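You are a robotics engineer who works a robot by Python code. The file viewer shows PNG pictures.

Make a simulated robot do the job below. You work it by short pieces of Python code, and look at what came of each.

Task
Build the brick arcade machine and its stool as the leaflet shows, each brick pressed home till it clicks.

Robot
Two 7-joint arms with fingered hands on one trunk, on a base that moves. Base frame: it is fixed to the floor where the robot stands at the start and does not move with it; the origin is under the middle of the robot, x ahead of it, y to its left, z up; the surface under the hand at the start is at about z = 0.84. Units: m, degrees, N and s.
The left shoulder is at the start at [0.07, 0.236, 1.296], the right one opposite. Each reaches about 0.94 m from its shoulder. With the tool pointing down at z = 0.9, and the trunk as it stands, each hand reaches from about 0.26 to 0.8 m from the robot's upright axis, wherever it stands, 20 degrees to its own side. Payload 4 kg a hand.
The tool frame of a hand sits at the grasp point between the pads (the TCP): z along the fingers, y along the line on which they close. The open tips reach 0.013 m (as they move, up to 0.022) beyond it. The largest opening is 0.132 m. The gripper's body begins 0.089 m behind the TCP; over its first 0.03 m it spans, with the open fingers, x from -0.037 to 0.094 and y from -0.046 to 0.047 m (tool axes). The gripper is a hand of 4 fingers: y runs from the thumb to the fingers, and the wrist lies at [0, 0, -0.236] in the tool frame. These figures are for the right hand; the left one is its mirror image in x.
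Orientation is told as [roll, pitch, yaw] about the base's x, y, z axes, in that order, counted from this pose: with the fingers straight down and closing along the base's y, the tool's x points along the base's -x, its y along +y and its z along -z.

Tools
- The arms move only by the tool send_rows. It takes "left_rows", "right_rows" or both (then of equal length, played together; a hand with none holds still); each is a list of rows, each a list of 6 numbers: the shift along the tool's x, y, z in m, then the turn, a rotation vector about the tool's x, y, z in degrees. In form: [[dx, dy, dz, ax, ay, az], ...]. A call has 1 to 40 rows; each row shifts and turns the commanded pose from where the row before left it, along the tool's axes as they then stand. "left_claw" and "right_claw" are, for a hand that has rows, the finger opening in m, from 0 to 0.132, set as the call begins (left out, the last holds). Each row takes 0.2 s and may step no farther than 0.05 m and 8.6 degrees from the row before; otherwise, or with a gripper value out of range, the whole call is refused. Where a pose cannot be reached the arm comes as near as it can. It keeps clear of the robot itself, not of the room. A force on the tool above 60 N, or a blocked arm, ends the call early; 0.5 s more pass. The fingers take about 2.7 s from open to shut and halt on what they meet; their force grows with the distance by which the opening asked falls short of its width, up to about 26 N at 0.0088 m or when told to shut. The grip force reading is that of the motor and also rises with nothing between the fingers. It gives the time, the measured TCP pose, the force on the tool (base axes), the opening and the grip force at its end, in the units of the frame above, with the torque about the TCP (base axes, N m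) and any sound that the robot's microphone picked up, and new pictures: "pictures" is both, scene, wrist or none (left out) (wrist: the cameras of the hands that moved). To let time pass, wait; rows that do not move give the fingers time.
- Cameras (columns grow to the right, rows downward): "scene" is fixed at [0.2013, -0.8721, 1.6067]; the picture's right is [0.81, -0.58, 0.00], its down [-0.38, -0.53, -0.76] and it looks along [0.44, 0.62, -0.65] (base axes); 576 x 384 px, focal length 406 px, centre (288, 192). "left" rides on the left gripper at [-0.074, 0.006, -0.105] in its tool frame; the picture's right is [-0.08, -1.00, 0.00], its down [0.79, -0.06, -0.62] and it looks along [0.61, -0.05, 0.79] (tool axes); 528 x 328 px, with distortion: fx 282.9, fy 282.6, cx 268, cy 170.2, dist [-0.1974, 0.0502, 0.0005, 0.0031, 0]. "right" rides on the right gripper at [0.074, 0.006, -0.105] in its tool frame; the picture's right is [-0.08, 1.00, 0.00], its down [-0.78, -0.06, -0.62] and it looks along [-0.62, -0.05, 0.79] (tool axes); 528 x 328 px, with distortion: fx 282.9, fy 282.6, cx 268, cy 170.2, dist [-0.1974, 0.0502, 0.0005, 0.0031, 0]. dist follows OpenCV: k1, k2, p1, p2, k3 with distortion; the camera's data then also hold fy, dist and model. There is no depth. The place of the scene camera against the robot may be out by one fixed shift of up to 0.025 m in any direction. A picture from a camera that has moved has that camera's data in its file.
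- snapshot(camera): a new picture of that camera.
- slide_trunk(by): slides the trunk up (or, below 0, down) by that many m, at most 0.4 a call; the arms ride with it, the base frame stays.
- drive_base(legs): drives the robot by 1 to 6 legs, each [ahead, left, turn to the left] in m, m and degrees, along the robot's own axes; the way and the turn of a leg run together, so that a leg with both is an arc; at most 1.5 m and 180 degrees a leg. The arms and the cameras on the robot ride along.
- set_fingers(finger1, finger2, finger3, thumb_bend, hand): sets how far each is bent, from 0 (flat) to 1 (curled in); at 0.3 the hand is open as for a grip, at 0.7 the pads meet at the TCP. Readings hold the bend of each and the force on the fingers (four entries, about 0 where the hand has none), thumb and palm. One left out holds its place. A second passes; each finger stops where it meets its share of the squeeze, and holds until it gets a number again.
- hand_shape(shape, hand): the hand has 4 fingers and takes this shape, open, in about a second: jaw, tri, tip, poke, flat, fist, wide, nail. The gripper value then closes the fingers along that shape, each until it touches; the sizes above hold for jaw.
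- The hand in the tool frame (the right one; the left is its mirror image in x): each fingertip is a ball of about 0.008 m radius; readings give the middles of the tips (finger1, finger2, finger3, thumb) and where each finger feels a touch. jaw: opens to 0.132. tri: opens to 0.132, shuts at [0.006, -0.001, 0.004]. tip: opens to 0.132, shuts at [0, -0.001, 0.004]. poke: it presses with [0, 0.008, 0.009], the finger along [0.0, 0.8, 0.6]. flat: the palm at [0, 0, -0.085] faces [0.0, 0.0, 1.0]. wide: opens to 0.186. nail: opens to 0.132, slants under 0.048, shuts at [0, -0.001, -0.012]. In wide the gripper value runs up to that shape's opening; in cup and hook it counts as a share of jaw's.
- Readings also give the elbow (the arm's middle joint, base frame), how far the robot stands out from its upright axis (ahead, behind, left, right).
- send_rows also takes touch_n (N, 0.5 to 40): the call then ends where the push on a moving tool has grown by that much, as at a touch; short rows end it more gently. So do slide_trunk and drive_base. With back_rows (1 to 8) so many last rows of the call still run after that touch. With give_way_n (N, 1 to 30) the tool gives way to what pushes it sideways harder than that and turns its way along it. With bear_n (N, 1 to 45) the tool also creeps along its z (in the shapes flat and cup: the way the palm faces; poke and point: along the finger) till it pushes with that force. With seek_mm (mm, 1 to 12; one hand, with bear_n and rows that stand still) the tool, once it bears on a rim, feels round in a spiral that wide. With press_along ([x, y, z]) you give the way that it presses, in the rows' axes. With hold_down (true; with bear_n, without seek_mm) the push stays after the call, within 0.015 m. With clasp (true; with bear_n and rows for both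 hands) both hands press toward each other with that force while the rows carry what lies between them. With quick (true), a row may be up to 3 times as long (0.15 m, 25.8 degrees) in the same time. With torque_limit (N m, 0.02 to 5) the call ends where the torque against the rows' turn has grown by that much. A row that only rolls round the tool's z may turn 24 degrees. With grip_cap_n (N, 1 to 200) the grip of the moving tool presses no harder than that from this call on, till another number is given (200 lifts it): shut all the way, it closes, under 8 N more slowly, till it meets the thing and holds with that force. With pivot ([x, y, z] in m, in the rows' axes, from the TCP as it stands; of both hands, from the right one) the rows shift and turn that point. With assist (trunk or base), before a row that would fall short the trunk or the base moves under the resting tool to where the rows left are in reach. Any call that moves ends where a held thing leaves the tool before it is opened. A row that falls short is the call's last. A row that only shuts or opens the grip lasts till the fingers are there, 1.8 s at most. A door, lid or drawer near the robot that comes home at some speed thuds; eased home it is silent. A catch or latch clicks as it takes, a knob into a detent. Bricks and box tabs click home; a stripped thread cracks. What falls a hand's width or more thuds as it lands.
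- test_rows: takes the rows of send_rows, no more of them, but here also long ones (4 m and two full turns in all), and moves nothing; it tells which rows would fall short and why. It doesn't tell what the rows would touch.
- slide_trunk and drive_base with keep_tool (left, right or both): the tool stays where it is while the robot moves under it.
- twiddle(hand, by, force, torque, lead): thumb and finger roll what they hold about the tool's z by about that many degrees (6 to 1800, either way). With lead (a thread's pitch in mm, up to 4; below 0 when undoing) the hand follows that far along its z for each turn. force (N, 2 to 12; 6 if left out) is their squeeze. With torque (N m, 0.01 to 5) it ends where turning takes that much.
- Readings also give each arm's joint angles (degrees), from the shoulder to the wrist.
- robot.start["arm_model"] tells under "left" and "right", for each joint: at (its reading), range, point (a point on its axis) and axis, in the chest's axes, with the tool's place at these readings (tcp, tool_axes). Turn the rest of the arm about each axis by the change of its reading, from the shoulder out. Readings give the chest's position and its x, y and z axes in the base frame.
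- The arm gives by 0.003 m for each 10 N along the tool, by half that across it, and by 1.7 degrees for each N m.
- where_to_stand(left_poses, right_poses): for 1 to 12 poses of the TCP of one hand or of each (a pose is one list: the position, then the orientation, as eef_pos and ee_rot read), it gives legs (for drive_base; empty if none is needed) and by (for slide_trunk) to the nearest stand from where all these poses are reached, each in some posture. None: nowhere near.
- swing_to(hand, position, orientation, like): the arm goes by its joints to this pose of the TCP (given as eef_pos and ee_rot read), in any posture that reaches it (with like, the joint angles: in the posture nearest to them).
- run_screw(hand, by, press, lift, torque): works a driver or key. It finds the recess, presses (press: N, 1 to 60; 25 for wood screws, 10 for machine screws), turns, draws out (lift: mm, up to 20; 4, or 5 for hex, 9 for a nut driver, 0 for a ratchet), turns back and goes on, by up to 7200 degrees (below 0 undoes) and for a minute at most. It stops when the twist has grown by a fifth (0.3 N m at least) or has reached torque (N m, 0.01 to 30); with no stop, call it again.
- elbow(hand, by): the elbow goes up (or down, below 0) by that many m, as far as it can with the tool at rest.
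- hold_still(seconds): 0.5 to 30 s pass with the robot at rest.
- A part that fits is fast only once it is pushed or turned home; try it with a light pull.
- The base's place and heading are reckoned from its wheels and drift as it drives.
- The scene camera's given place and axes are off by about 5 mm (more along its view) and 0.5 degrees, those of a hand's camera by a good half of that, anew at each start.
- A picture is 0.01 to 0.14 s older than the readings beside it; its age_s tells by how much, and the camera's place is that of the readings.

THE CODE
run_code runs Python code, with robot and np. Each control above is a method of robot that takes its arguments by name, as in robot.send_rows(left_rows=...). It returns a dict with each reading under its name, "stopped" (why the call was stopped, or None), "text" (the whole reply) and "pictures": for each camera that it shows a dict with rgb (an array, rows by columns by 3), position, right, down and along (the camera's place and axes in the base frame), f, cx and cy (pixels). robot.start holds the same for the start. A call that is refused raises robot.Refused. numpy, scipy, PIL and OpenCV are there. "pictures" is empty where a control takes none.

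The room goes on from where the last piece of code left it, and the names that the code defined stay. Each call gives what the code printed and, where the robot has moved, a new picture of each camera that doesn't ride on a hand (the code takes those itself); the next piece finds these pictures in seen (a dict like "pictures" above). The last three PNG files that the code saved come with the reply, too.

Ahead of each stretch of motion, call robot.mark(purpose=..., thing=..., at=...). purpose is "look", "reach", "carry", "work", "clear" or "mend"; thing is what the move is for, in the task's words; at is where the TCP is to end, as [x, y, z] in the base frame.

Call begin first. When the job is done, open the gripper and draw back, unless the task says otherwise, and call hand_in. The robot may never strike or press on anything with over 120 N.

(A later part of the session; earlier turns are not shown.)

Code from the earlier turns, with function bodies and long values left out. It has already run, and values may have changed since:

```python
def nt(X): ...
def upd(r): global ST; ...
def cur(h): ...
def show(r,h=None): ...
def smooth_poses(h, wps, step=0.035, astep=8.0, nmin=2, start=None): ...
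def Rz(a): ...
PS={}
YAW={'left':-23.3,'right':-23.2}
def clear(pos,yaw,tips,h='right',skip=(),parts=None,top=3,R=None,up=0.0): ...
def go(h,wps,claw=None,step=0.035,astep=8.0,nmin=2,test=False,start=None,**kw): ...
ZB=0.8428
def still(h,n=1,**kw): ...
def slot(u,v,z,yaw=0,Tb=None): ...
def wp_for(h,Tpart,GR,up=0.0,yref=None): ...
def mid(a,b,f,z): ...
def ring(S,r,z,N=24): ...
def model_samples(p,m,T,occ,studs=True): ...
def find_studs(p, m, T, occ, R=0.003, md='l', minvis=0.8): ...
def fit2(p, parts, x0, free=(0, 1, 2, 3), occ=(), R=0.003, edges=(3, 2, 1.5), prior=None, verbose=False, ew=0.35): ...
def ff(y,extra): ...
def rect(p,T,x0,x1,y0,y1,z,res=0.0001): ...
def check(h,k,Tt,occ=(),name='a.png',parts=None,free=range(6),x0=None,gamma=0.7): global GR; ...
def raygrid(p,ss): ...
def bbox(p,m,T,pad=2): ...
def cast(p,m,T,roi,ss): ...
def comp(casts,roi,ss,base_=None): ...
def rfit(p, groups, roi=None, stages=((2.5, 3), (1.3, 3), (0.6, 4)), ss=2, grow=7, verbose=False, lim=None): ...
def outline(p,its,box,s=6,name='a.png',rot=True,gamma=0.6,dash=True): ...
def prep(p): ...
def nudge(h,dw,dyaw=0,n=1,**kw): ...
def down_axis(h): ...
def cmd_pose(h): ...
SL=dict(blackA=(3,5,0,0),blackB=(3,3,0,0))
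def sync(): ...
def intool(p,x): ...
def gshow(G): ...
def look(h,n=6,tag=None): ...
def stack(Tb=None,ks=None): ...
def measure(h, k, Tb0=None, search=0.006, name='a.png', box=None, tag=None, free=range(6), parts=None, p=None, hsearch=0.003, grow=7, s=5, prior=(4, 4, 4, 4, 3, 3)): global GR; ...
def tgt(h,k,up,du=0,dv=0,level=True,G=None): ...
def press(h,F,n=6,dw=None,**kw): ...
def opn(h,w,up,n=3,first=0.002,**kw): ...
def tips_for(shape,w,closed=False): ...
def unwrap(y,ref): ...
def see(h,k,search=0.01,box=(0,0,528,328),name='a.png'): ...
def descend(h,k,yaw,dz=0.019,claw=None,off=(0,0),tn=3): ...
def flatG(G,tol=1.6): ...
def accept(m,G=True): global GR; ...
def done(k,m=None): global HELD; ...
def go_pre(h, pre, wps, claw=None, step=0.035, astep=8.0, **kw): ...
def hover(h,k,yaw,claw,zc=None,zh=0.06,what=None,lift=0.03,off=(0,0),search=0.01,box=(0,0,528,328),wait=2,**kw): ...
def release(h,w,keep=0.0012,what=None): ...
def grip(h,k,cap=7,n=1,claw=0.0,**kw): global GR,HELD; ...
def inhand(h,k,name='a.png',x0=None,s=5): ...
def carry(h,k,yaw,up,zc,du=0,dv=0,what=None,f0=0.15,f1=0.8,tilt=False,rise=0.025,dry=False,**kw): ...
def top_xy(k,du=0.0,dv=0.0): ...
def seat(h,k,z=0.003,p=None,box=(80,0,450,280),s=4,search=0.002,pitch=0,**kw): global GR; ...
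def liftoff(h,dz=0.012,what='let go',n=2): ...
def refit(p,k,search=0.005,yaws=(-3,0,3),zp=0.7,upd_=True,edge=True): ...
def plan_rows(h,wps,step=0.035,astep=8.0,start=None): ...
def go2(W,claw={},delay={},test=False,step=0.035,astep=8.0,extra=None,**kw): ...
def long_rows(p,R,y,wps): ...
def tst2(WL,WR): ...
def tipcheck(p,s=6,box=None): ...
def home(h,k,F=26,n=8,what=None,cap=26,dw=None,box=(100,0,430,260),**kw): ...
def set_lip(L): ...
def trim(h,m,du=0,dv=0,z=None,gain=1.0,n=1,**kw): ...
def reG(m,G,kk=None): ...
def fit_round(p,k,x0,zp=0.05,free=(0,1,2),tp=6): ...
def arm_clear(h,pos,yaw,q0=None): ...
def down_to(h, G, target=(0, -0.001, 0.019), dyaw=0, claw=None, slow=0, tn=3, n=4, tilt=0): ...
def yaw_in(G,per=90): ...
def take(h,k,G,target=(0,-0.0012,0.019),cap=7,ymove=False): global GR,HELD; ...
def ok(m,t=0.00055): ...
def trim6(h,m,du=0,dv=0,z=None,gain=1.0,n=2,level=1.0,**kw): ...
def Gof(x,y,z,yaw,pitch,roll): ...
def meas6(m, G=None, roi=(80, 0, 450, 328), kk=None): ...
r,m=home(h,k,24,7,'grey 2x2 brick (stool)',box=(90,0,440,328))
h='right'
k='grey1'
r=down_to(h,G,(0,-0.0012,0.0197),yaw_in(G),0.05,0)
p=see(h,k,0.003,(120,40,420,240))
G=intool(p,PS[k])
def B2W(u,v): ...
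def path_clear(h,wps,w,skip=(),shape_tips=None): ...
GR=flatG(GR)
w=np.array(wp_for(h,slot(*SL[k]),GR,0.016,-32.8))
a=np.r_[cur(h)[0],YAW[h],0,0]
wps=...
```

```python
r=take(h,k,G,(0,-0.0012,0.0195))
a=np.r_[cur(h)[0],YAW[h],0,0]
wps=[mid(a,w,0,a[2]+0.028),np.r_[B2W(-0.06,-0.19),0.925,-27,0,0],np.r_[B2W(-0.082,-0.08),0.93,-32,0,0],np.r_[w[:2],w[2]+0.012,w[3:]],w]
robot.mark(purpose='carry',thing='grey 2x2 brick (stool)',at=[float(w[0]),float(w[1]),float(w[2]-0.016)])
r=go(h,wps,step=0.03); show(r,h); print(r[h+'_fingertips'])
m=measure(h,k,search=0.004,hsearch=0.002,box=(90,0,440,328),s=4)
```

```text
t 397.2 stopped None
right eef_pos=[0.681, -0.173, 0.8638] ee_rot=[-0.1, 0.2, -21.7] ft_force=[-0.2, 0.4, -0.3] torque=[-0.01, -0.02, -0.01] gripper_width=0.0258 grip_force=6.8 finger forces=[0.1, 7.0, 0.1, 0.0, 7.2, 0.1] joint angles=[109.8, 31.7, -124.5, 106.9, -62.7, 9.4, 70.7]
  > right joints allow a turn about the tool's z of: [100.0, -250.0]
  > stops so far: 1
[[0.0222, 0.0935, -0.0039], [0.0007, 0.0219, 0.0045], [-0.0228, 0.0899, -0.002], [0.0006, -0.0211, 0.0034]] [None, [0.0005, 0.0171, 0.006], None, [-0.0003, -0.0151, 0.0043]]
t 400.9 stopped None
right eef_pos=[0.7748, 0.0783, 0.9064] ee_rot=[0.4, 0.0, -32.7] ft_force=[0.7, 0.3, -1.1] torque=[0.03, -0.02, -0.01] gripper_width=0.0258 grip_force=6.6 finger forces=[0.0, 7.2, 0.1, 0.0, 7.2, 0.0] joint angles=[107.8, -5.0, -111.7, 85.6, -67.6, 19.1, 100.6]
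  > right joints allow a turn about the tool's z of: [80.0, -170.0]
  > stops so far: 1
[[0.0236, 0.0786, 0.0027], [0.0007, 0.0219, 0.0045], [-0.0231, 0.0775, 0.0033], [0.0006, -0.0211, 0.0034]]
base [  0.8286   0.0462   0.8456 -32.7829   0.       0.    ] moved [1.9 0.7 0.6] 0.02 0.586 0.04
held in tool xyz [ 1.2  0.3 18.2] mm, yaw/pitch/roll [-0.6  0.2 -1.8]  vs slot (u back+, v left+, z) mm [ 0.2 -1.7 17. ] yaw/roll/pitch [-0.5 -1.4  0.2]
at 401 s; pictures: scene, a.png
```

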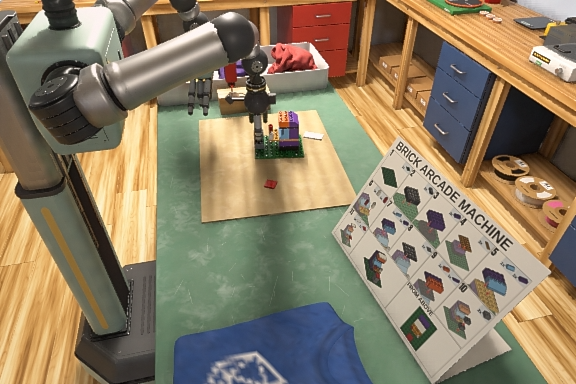

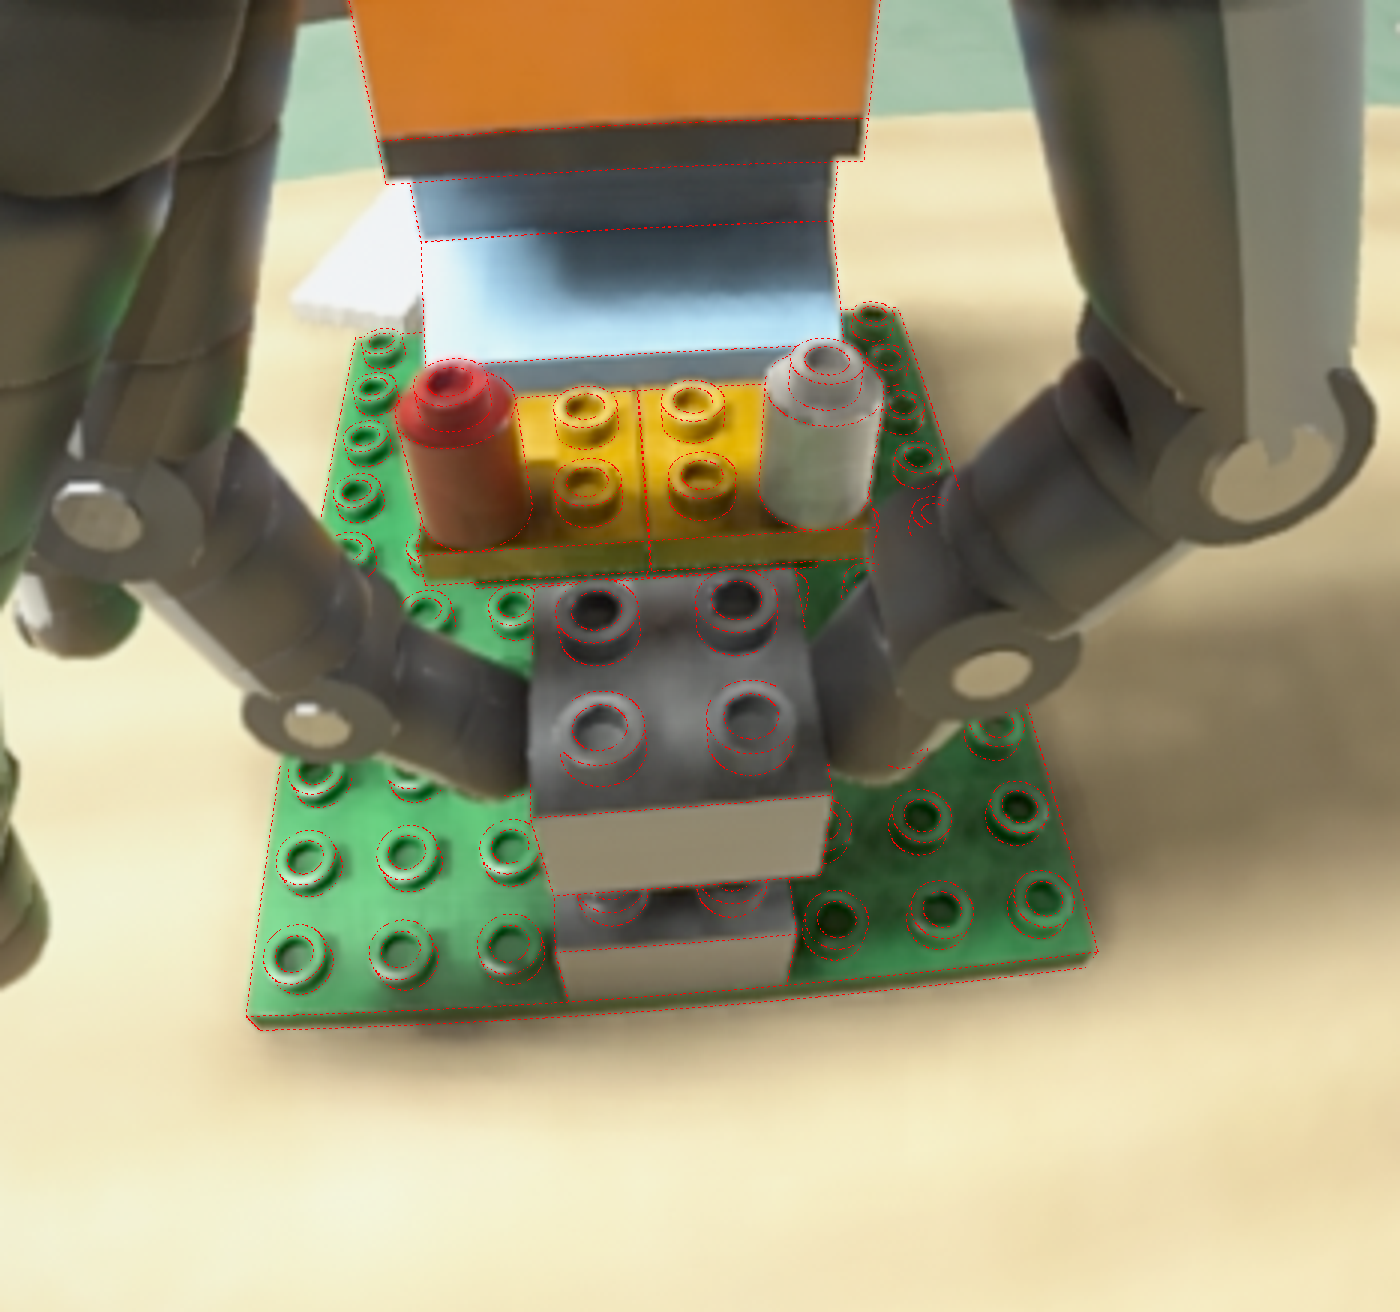

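```python
accept(m); G1=m['G']
r=trim(h,m,du=0,dv=0,z=0.006,n=3,gain=0.95)
m=measure(h,k,search=0.002,hsearch=0,box=(90,0,440,328),s=3); m2=reG(m,G1); print(cmd_pose(h)[0],cur(h)[0])
```

```text
t 402.0 stopped None
right eef_pos=[0.7745, 0.08, 0.8968] ee_rot=[0.2, -0.1, -32.3] ft_force=[0.4, 0.7, 0.7] torque=[-0.01, 0.01, -0.01] gripper_width=0.0258 grip_force=6.7 finger forces=[0.1, 7.2, 0.0, 0.0, 7.2, 0.1] joint angles=[107.7, -6.0, -113.5, 85.1, -65.9, 19.5, 100.7]
  > right joints allow a turn about the tool's z of: [80.0, -170.0]
  > stops so far: 1
base [  0.8272   0.046    0.8461 -32.7959   0.       0.    ] moved [-1.4 -0.2  0.5] -0.01 0.577 0.03
held in tool xyz [ 1.3  0.4 17.7] mm, yaw/pitch/roll [-0.3 -0.  -1.6]  vs slot (u back+, v left+, z) mm [-0.   0.6  7.4] yaw/roll/pitch [ 0.2 -1.4 -0.1]
with in tool xyz [ 1.2  0.3 18.2] mm, yaw/pitch/roll [-0.6  0.2 -1.8] -> [0.1 0.4 6.9] [-0.1 -1.6  0.1]
[0.7742 0.0804 0.8949] [0.7745 0.08   0.8968]
at 402 s; pictures: scene, a.png
```

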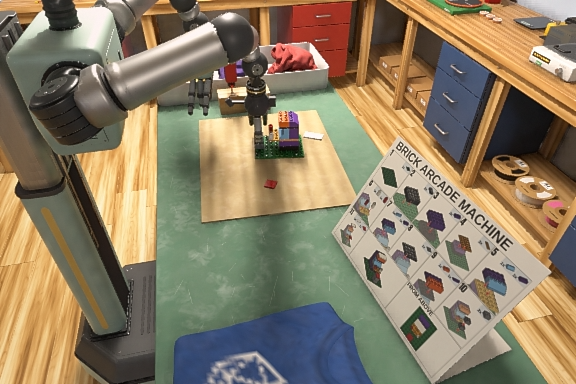

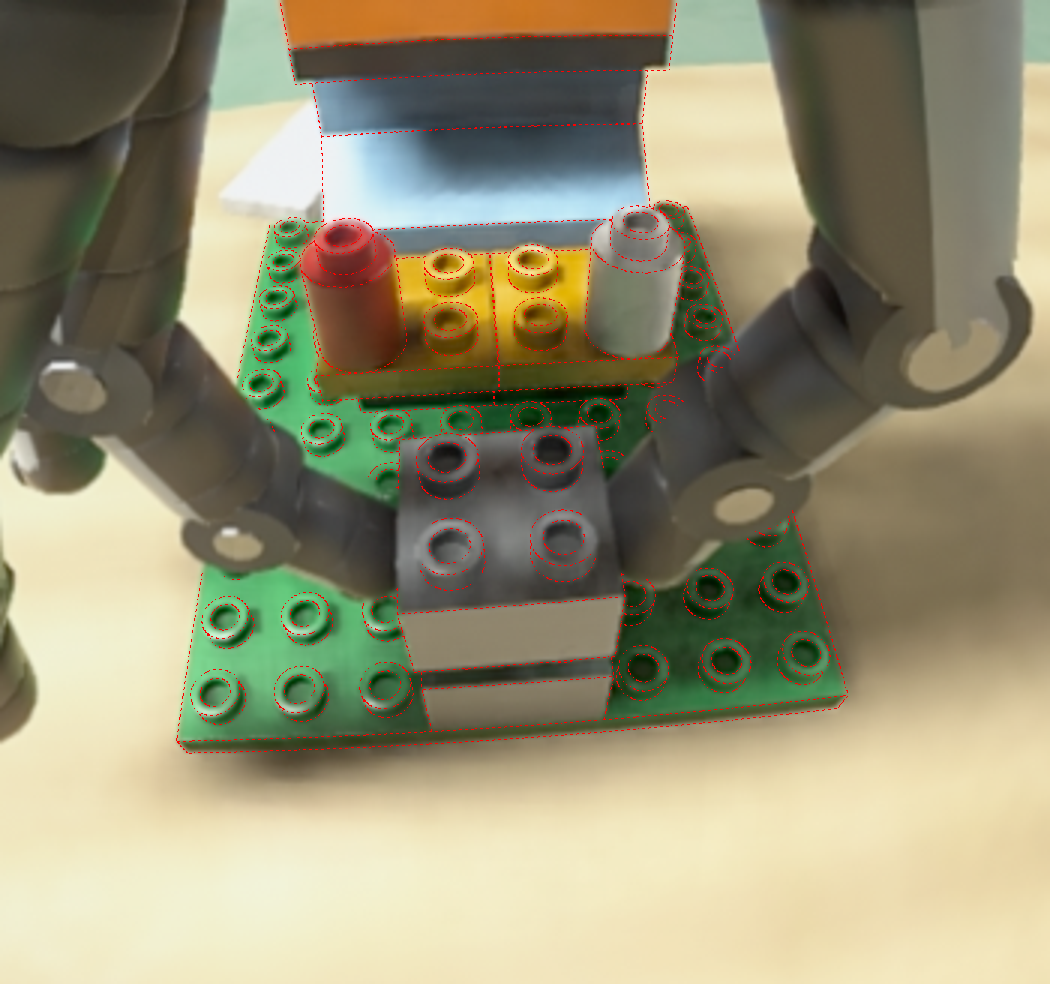

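```python
accept(m)
r,m=home(h,k,24,9,'grey 2x2 brick (stool)',dw=[0.0003,-0.0005,0],box=(90,0,440,328))
```

```text
t 404.0 stopped None
right eef_pos=[0.7756, 0.0803, 0.8855] ee_rot=[0.4, -0.1, -32.4] ft_force=[-2.0, -1.2, 25.4] torque=[-0.02, 0.04, -0.02] gripper_width=0.028 grip_force=26.7 finger forces=[0.1, 30.5, 0.0, 0.1, 32.2, 0.0] joint angles=[106.3, -6.1, -114.0, 84.5, -65.3, 18.2, 100.4]
  > right joints allow a turn about the tool's z of: [80.0, -160.0]
  > heard: click
  > stops so far: 1
mean [-1.81, -0.98, 17.78] [[0.0233, 0.0782, 0.0036], [0.0001, 0.0217, 0.0042], [-0.0232, 0.0783, 0.0032], [0.0002, -0.021, 0.0032]]
[None, [0.0002, 0.0159, 0.0044], None, [-0.0001, -0.0148, 0.0029]]
base [  0.8282   0.0468   0.8453 -32.7355   0.       0.    ] moved [ 1.   0.8 -0.8] 0.06 0.625 0.11
held in tool xyz [ 1.2  0.  14.9] mm, yaw/pitch/roll [-0.6  0.1 -0.8]  vs slot (u back+, v left+, z) mm [ 0.4 -0.1 -0.3] yaw/roll/pitch [-0.3 -0.4  0. ]
at 404 s; pictures: scene, a.png
```

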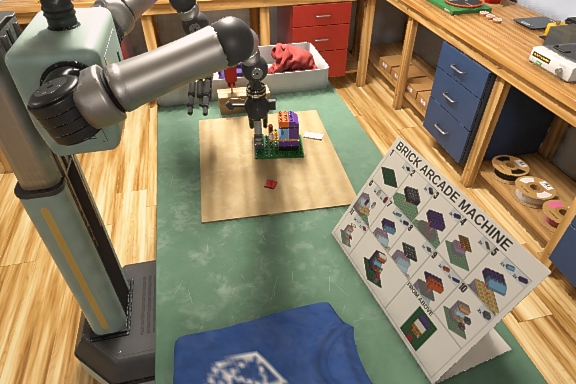

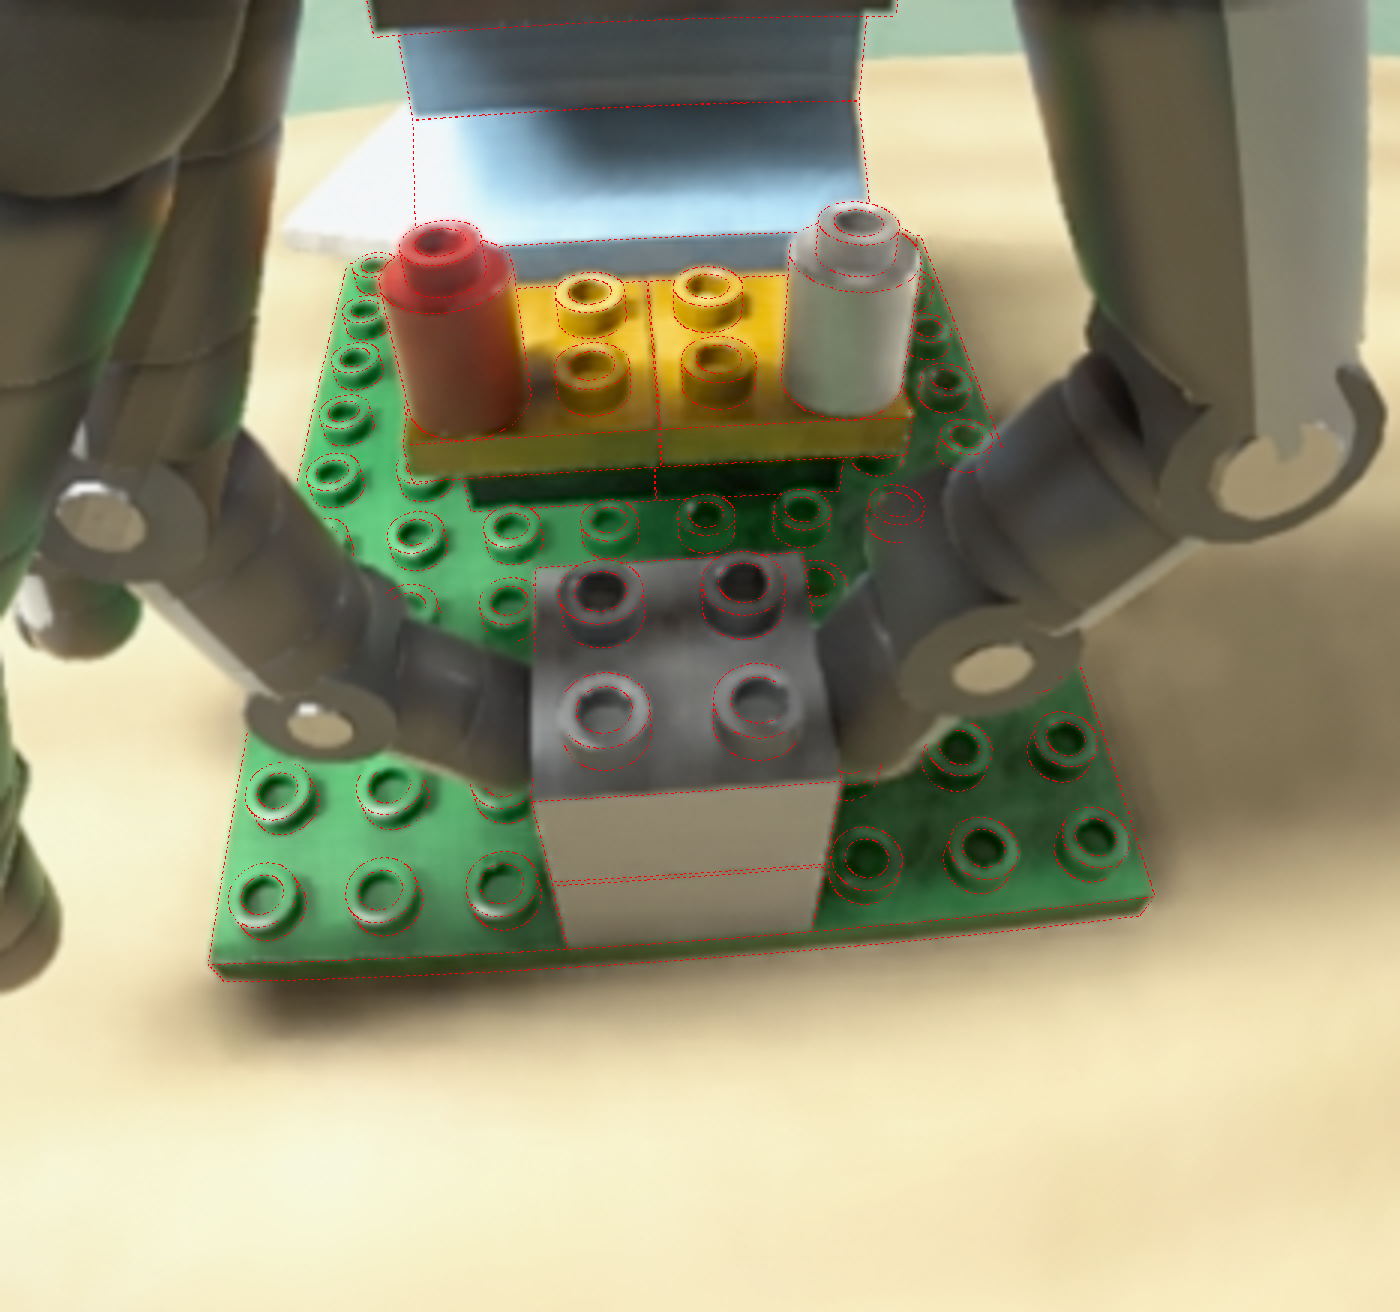

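```python
done(k,m)
p0=cur(h)[0]; un=max(0,p0[2]-cmd_pose(h)[0][2]-0.0005); d=np.array(down_axis(h))
robot.mark(purpose='clear',thing='grey 2x2 brick (stool)',at=[float(p0[0]),float(p0[1]),float(p0[2]+0.03)])
r=upd(robot.send_rows(right_rows=[[float(v) for v in -d*un]+[0,0,0]])); show(r,h)
r=upd(robot.hand_shape(shape='nail',hand='right')); show(r,h); print(r[h+'_fingertips'],r[h+'_bend'])
m=measure(h,None,search=0.003,box=(90,0,440,328),s=3)
k='redt'; P=PS[k]; a=np.r_[cur(h)[0],YAW[h],0,0]; w=np.array([P[0],P[1],ZB+0.045,-54.1,0,0])
wps=[mid(a,w,0,a[2]+0.032),np.r_[B2W(-0.085,-0.06),0.925,-35,0,0],np.r_[B2W(-0.05,-0.17),0.91,-48,0,0],w]
print(B2W(-0.05,-0.17),w); print(path_clear(h,wps,0.044,skip=('grey1',)))
```

```text
t 404.7 stopped None
right eef_pos=[0.7742, 0.079, 0.8878] ee_rot=[0.2, 0.0, -32.4] ft_force=[1.7, -0.2, -0.2] torque=[0.05, -0.03, -0.01] gripper_width=0.0277 grip_force=26.9 finger forces=[0.1, 27.1, 0.1, 0.0, 26.5, 0.0] joint angles=[106.6, -5.8, -113.6, 85.2, -65.7, 18.3, 100.6]
  > right joints allow a turn about the tool's z of: [80.0, -170.0]
  > stops so far: 1
t 405.7 stopped None
right eef_pos=[0.7732, 0.0796, 0.8869] ee_rot=[0.2, 0.0, -32.3] ft_force=[-1.4, 0.2, 0.5] torque=[-0.02, -0.01, 0.0] gripper_width=0.131 grip_force=0.1 finger forces=[0.0, 0.0, 0.0, 0.0, 0.0, 0.1] joint angles=[106.6, -5.9, -113.6, 85.2, -65.8, 18.3, 100.6]
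  > stops so far: 1
[[0.0229, 0.0976, -0.0074], [0.0001, 0.0702, 0.0071], [-0.0238, 0.0987, -0.0091], [-0.0002, -0.0712, 0.0051]] [0.05, 0.32, 0.03, 0.33]
base [  0.826    0.0462   0.8455 -32.485    0.       0.    ] moved [-2.1 -0.5  0.2] 0.25 0.606 0.03
[ 0.6942 -0.0692] [  0.695   -0.1014   0.8878 -54.1      0.       0.    ]
[(np.float64(6.3), 'wr', 2, 2, array([  0.707,  -0.   ,   0.922, -39.057])), (np.float64(7.1), 'wr', 2, 2, array([  0.704,  -0.009,   0.921, -40.101])), (np.float64(9.9), 'wr', 2, 2, array([  0.71 ,   0.009,   0.923, -38.067]))]
at 406 s; pictures: scene, a.png
```

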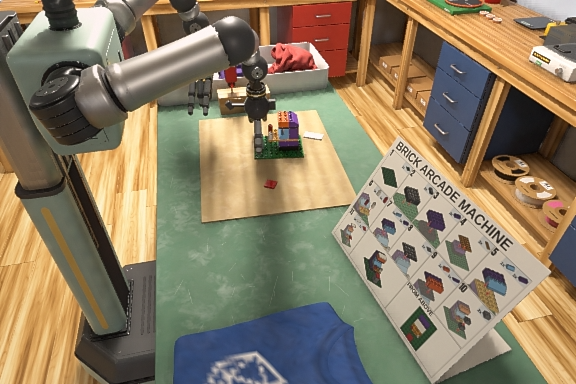

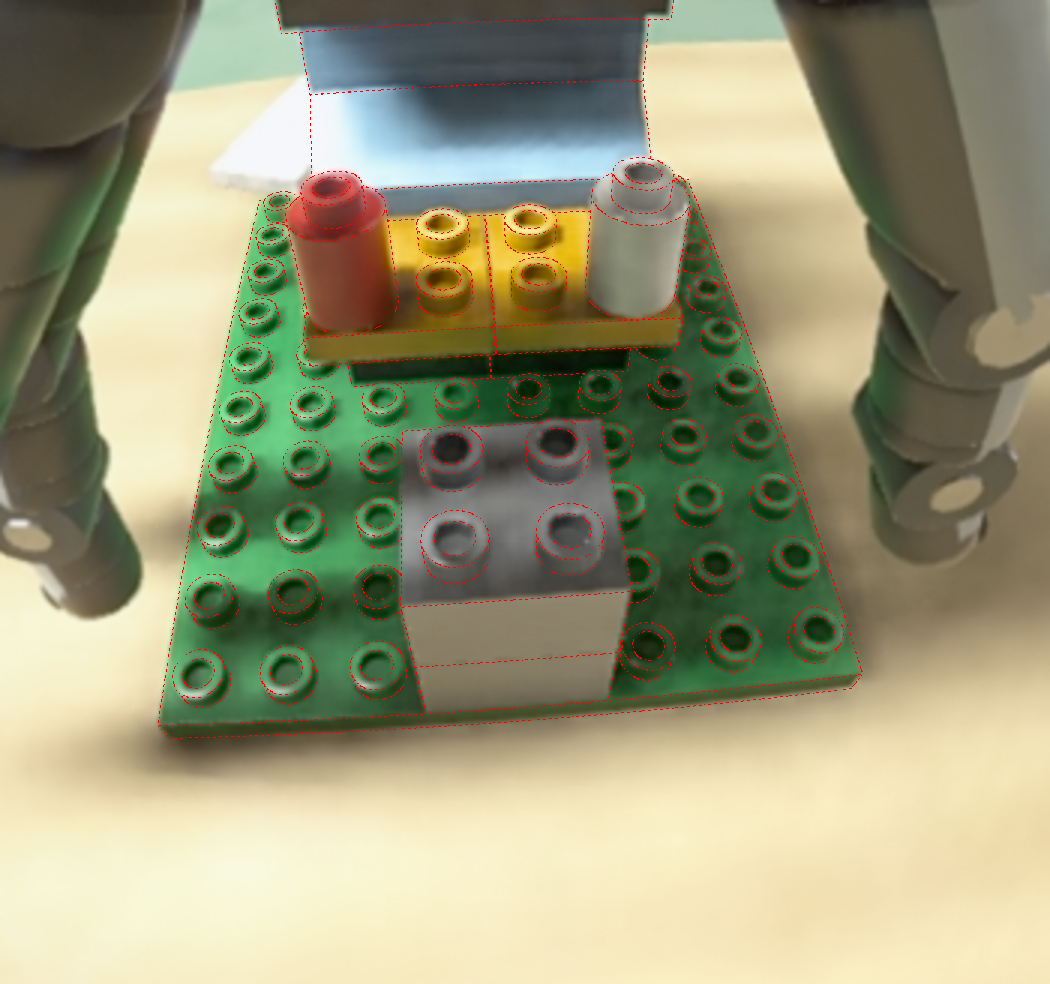

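```python
PS['base']=m['xb']; sync()
wps=[np.r_[B2W(-0.068,0),a[2]+0.035,a[3],0,0],np.r_[B2W(-0.09,-0.06),0.94,-34,0,0],np.r_[B2W(-0.065,-0.16),0.925,-45,0,0],w]
pc_=path_clear(h,wps,0.044,skip=('grey1','grey2')); print(pc_); assert pc_[0][0]>12
robot.mark(purpose='reach',thing='red 2x2 tile',at=[float(P[0]),float(P[1]),0.855])
r=go(h,wps,claw=0.044,step=0.028); show(r,h); print(r[h+'_fingertips'],r[h+'_bend'])
p=see(h,k,0.005); G=intool(p,PS[k]); print(yaw_in(G))
```

```text
[(np.float64(19.6), 'wr', 2, 2, array([  0.694,  -0.007,   0.935, -38.719])), (np.float64(20.3), 'wr', 2, 2, array([  0.698,   0.002,   0.936, -37.665])), (np.float64(21.5), 'wr', 2, 2, array([  0.692,  -0.016,   0.934, -39.84 ]))]
t 409.1 stopped None
right eef_pos=[0.6988, -0.1039, 0.8846] ee_rot=[0.1, 0.0, -54.2] ft_force=[-0.3, 0.5, -0.1] torque=[-0.01, -0.01, -0.02] gripper_width=0.0428 grip_force=0.2 finger forces=[0.0, 0.0, 0.0, 0.0, 0.0, 0.0] joint angles=[108.1, 24.7, -116.4, 107.3, -67.3, 10.0, 111.6]
  > right joints allow a turn about the tool's z of: [60.0, -290.0]
  > stops so far: 1
[[0.023, 0.1029, -0.0105], [0.0, 0.0292, -0.0112], [-0.0231, 0.1015, -0.0118], [-0.0001, -0.0317, -0.0119]] [0.01, 0.6, 0.01, 0.42]
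redt edge [  0.6942  -0.1011   0.8446 -54.1587] render [  0.6945  -0.1014   0.8435 -54.215 ] moved [-0.6 -0.  -1. ] 0.467 0.06
    in tool xyz [ 4.6 -2.1 41.1] mm, yaw/pitch/roll [-0.  -0.  -0.1]
-0.014999921298652907
at 409 s; pictures: scene, a.png
```

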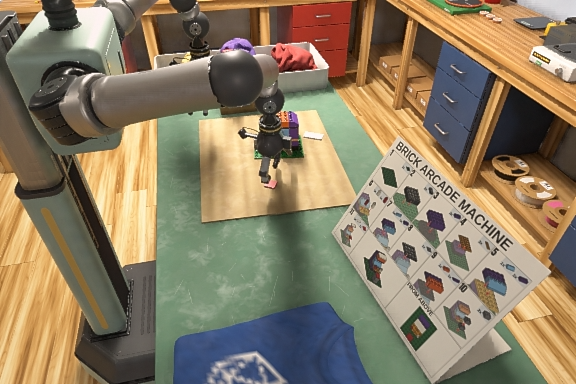

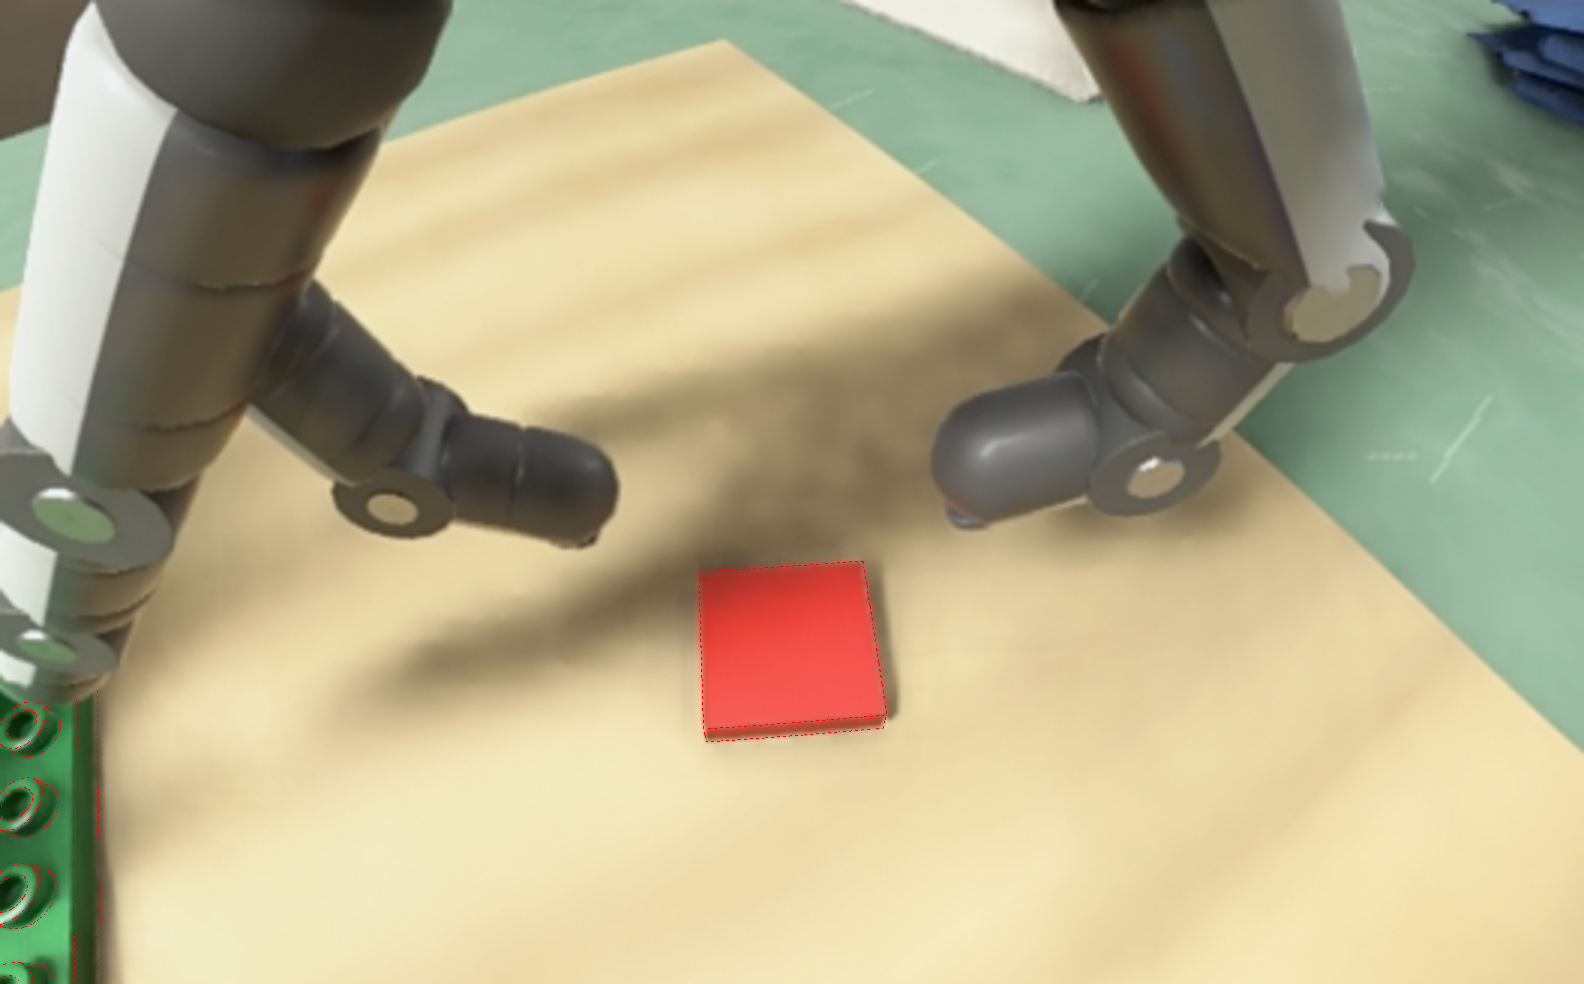

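```python
r=down_to(h,G,(-0.0005,-0.0012,0.003),yaw_in(G),None,0)
p=see(h,k,0.003,(120,40,420,240)); G=intool(p,PS[k]); print(r[h+'_fingertips'])
```

```text
t 411.0 stopped None
right eef_pos=[0.6924, -0.0981, 0.8463] ee_rot=[0.0, 0.0, -54.2] ft_force=[0.1, 0.0, 0.6] torque=[0.01, -0.02, 0.01] gripper_width=0.0428 grip_force=0.1 finger forces=[0.1, 0.0, 0.0, 0.1, 0.0, 0.0] joint angles=[103.8, 24.0, -117.7, 107.0, -65.3, 5.6, 112.0]
  > right joints allow a turn about the tool's z of: [60.0, -290.0]
  > stops so far: 1
redt edge [  0.6949  -0.101    0.8435 -54.3163] render [  0.6949  -0.101    0.843  -53.9772] moved [ 0.4  0.4 -0.5] 0.514 0.03
    in tool xyz [-3.8  0.3  3.3] mm, yaw/pitch/roll [0.2 0.  0. ]
[[0.023, 0.1029, -0.0105], [0.0, 0.0292, -0.0112], [-0.0231, 0.1015, -0.0118], [-0.0001, -0.0317, -0.0119]]
at 411 s; pictures: scene, a.png
```

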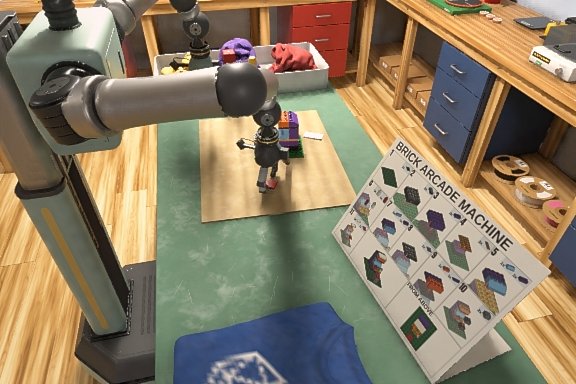

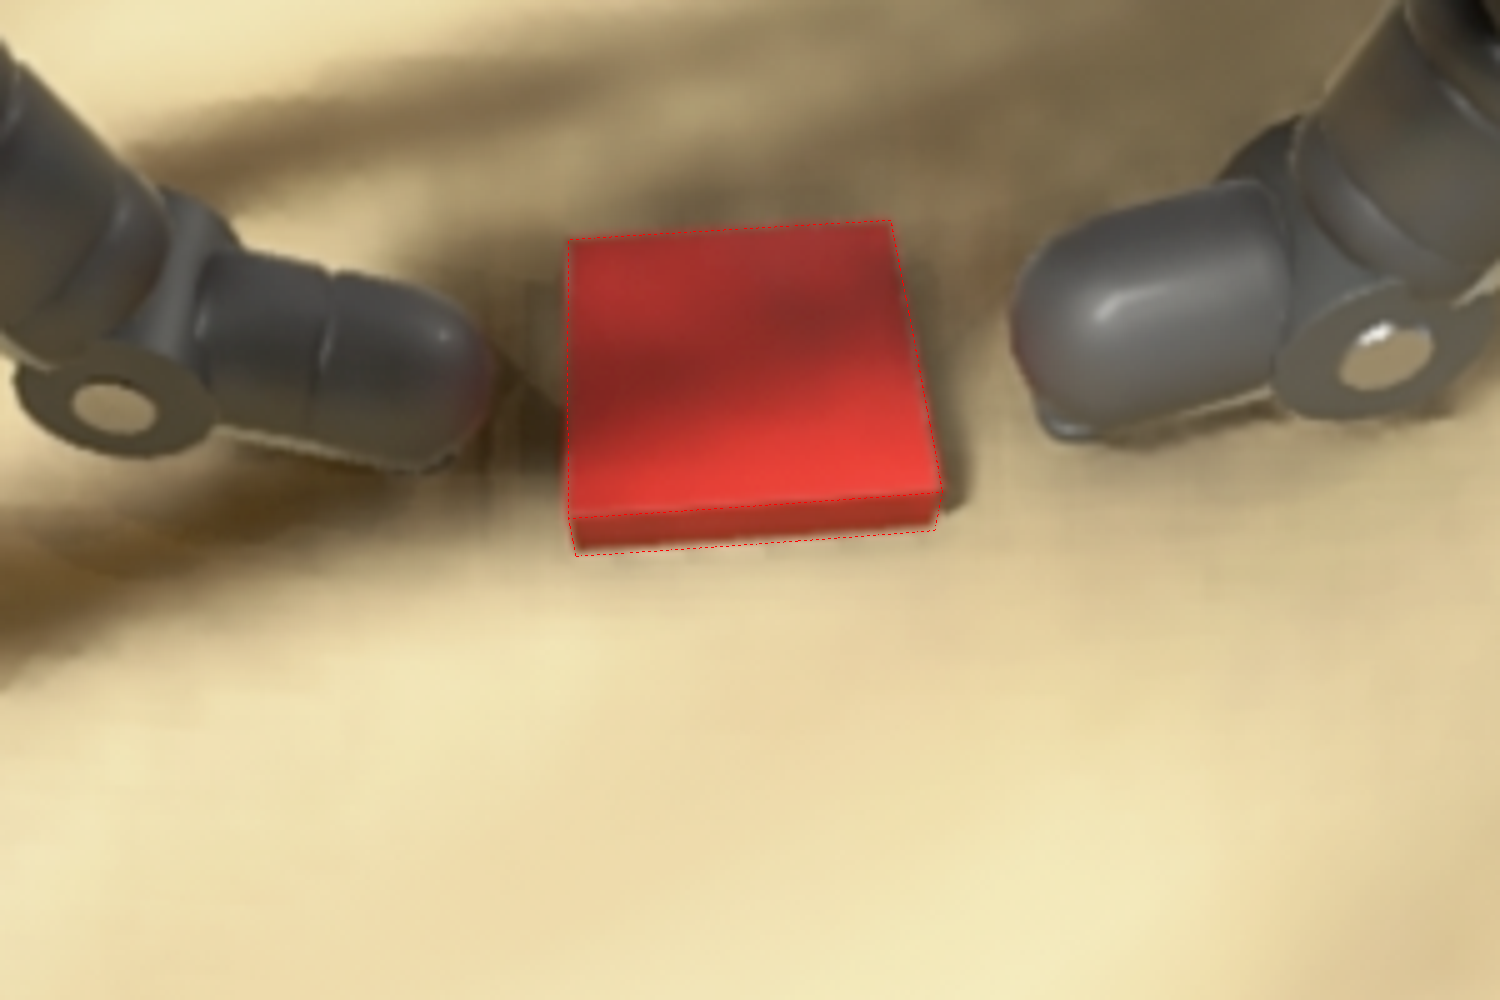

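```python
r=upd(robot.send_rows(right_rows=[[-0.0023,0.0013,0,0,0,0]]+[[0.]*6]*4,bear_n=3)); show(r,h); print(r[h+'_fingertips'],r.get(h+'_touch'),r.get(h+'_mean force'))
p=see(h,k,0.003,(120,40,420,240)); G=intool(p,PS[k])
```

```text
t 412.2 stopped None
right eef_pos=[0.6947, -0.1004, 0.8421] ee_rot=[0.1, 0.0, -54.2] ft_force=[-0.5, 0.6, 1.5] torque=[0.01, -0.01, 0.0] gripper_width=0.0429 grip_force=0.1 finger forces=[0.1, 0.8, 0.0, 0.0, 0.6, 0.0] joint angles=[103.2, 23.7, -117.9, 106.0, -65.0, 5.4, 111.4]
  > right joints allow a turn about the tool's z of: [60.0, -290.0]
  > stops so far: 1
[[0.023, 0.1029, -0.0105], [0.0, 0.0292, -0.0112], [-0.0231, 0.1015, -0.0118], [-0.0001, -0.0317, -0.0119]] [None, [0.0006, 0.0259, -0.0028], None, [-0.0002, -0.0307, -0.0034]] [-0.02, -0.07, 0.03]
redt edge [  0.6941  -0.1026   0.843  -54.292 ] render [  0.694   -0.1024   0.843  -54.0943] moved [-0.9 -1.5 -0. ] 0.517 0.02
    in tool xyz [-1.2 -1.8 -0.9] mm, yaw/pitch/roll [ 0.1  0.  -0.1]
at 412 s; pictures: scene, a.png
```

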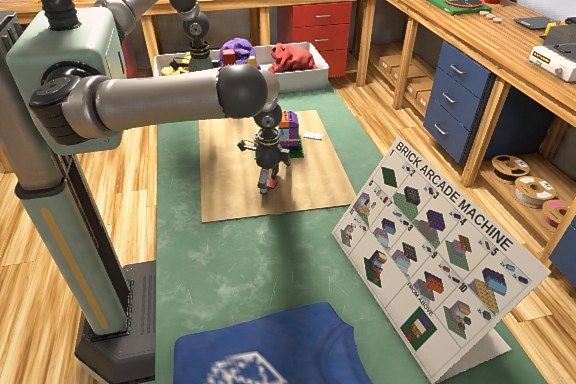

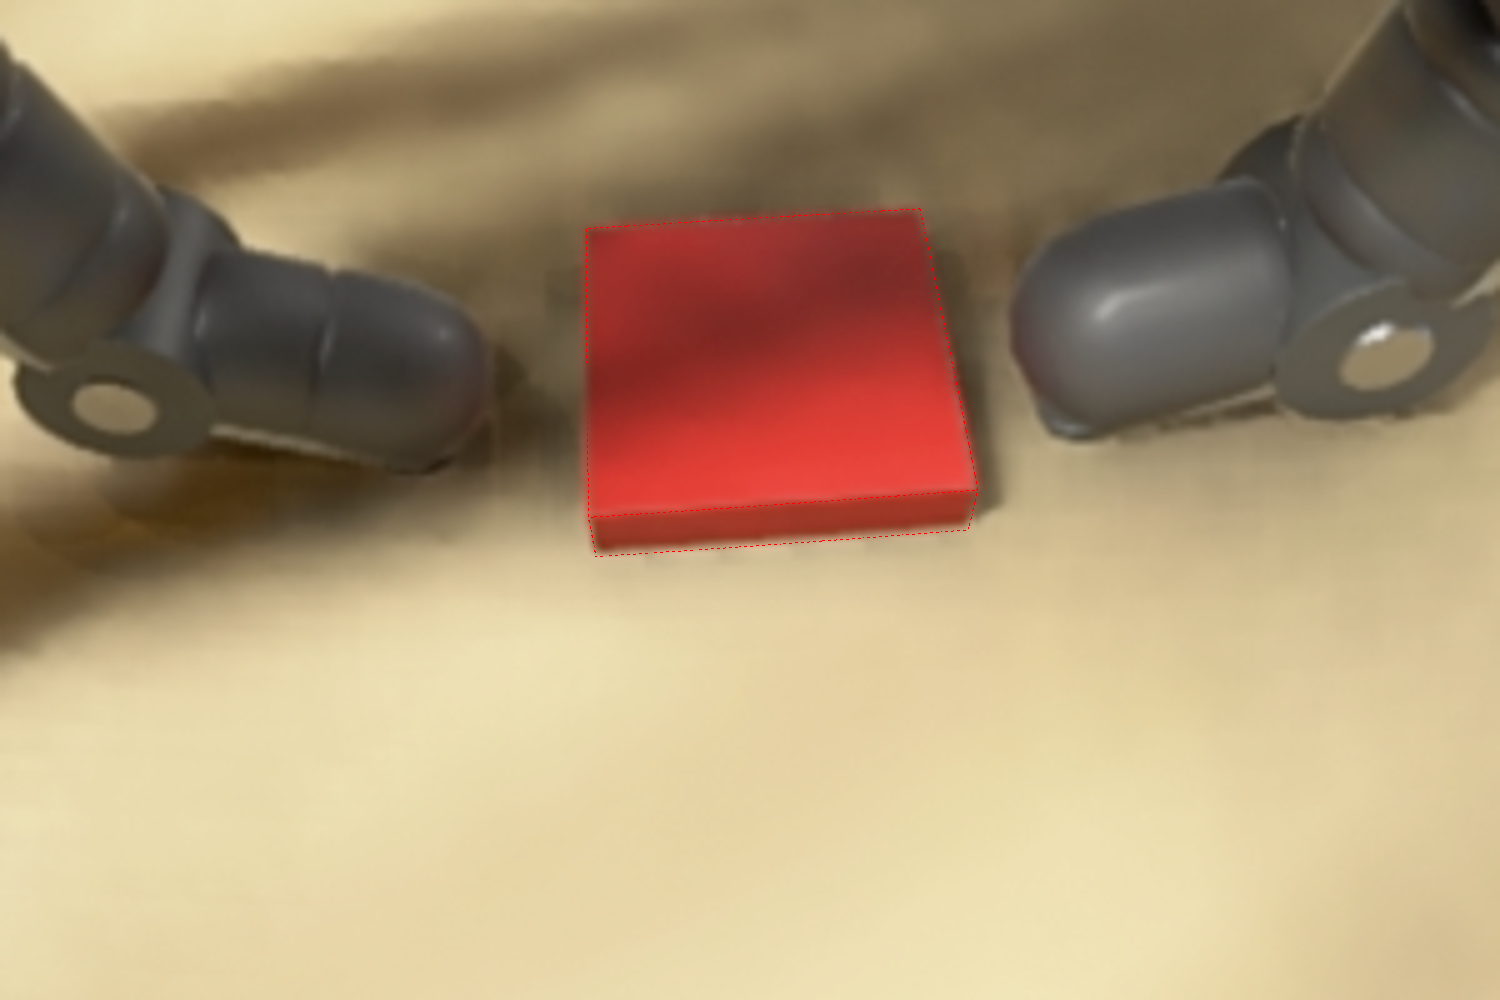

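```python
p_red0=p
r=still(h,8,claw=0.0,grip_cap_n=5,bear_n=3); show(r,h); print(r[h+'_fingertips'],r.get(h+'_touch'),r.get(h+'_mean force'))
HELD={k}; GR=G.copy()
p,G=inhand(h,k)
```

```text
t 414.6 stopped None
right eef_pos=[0.6978, -0.0984, 0.8454] ee_rot=[1.1, -0.1, -54.1] ft_force=[1.3, 1.4, 5.6] torque=[0.32, -0.35, 0.04] gripper_width=0.0243 grip_force=4.8 finger forces=[3.8, 3.9, 1.3, 0.1, 3.9, 0.0] joint angles=[103.3, 24.3, -117.5, 106.5, -64.5, 5.0, 111.2]
  > right joints allow a turn about the tool's z of: [60.0, -290.0]
  > stops so far: 1
[[0.0226, 0.0928, -0.0046], [0.0002, 0.0175, -0.0114], [-0.0229, 0.0944, -0.0049], [0.0003, -0.0244, -0.0112]] [[0.0225, 0.092, 0.0023], [-0.0008, 0.0131, -0.0038], [-0.0231, 0.0942, 0.0016], [0.0001, -0.0178, -0.0041]] [0.54, 0.35, 4.14]
in hand in tool xyz [-1.6 -2.9  1.9] mm, yaw/pitch/roll [-0.1 -0.6 -0.4] 0.532 0.05 z over board 0.0006
at 415 s; pictures: scene, a.png
```

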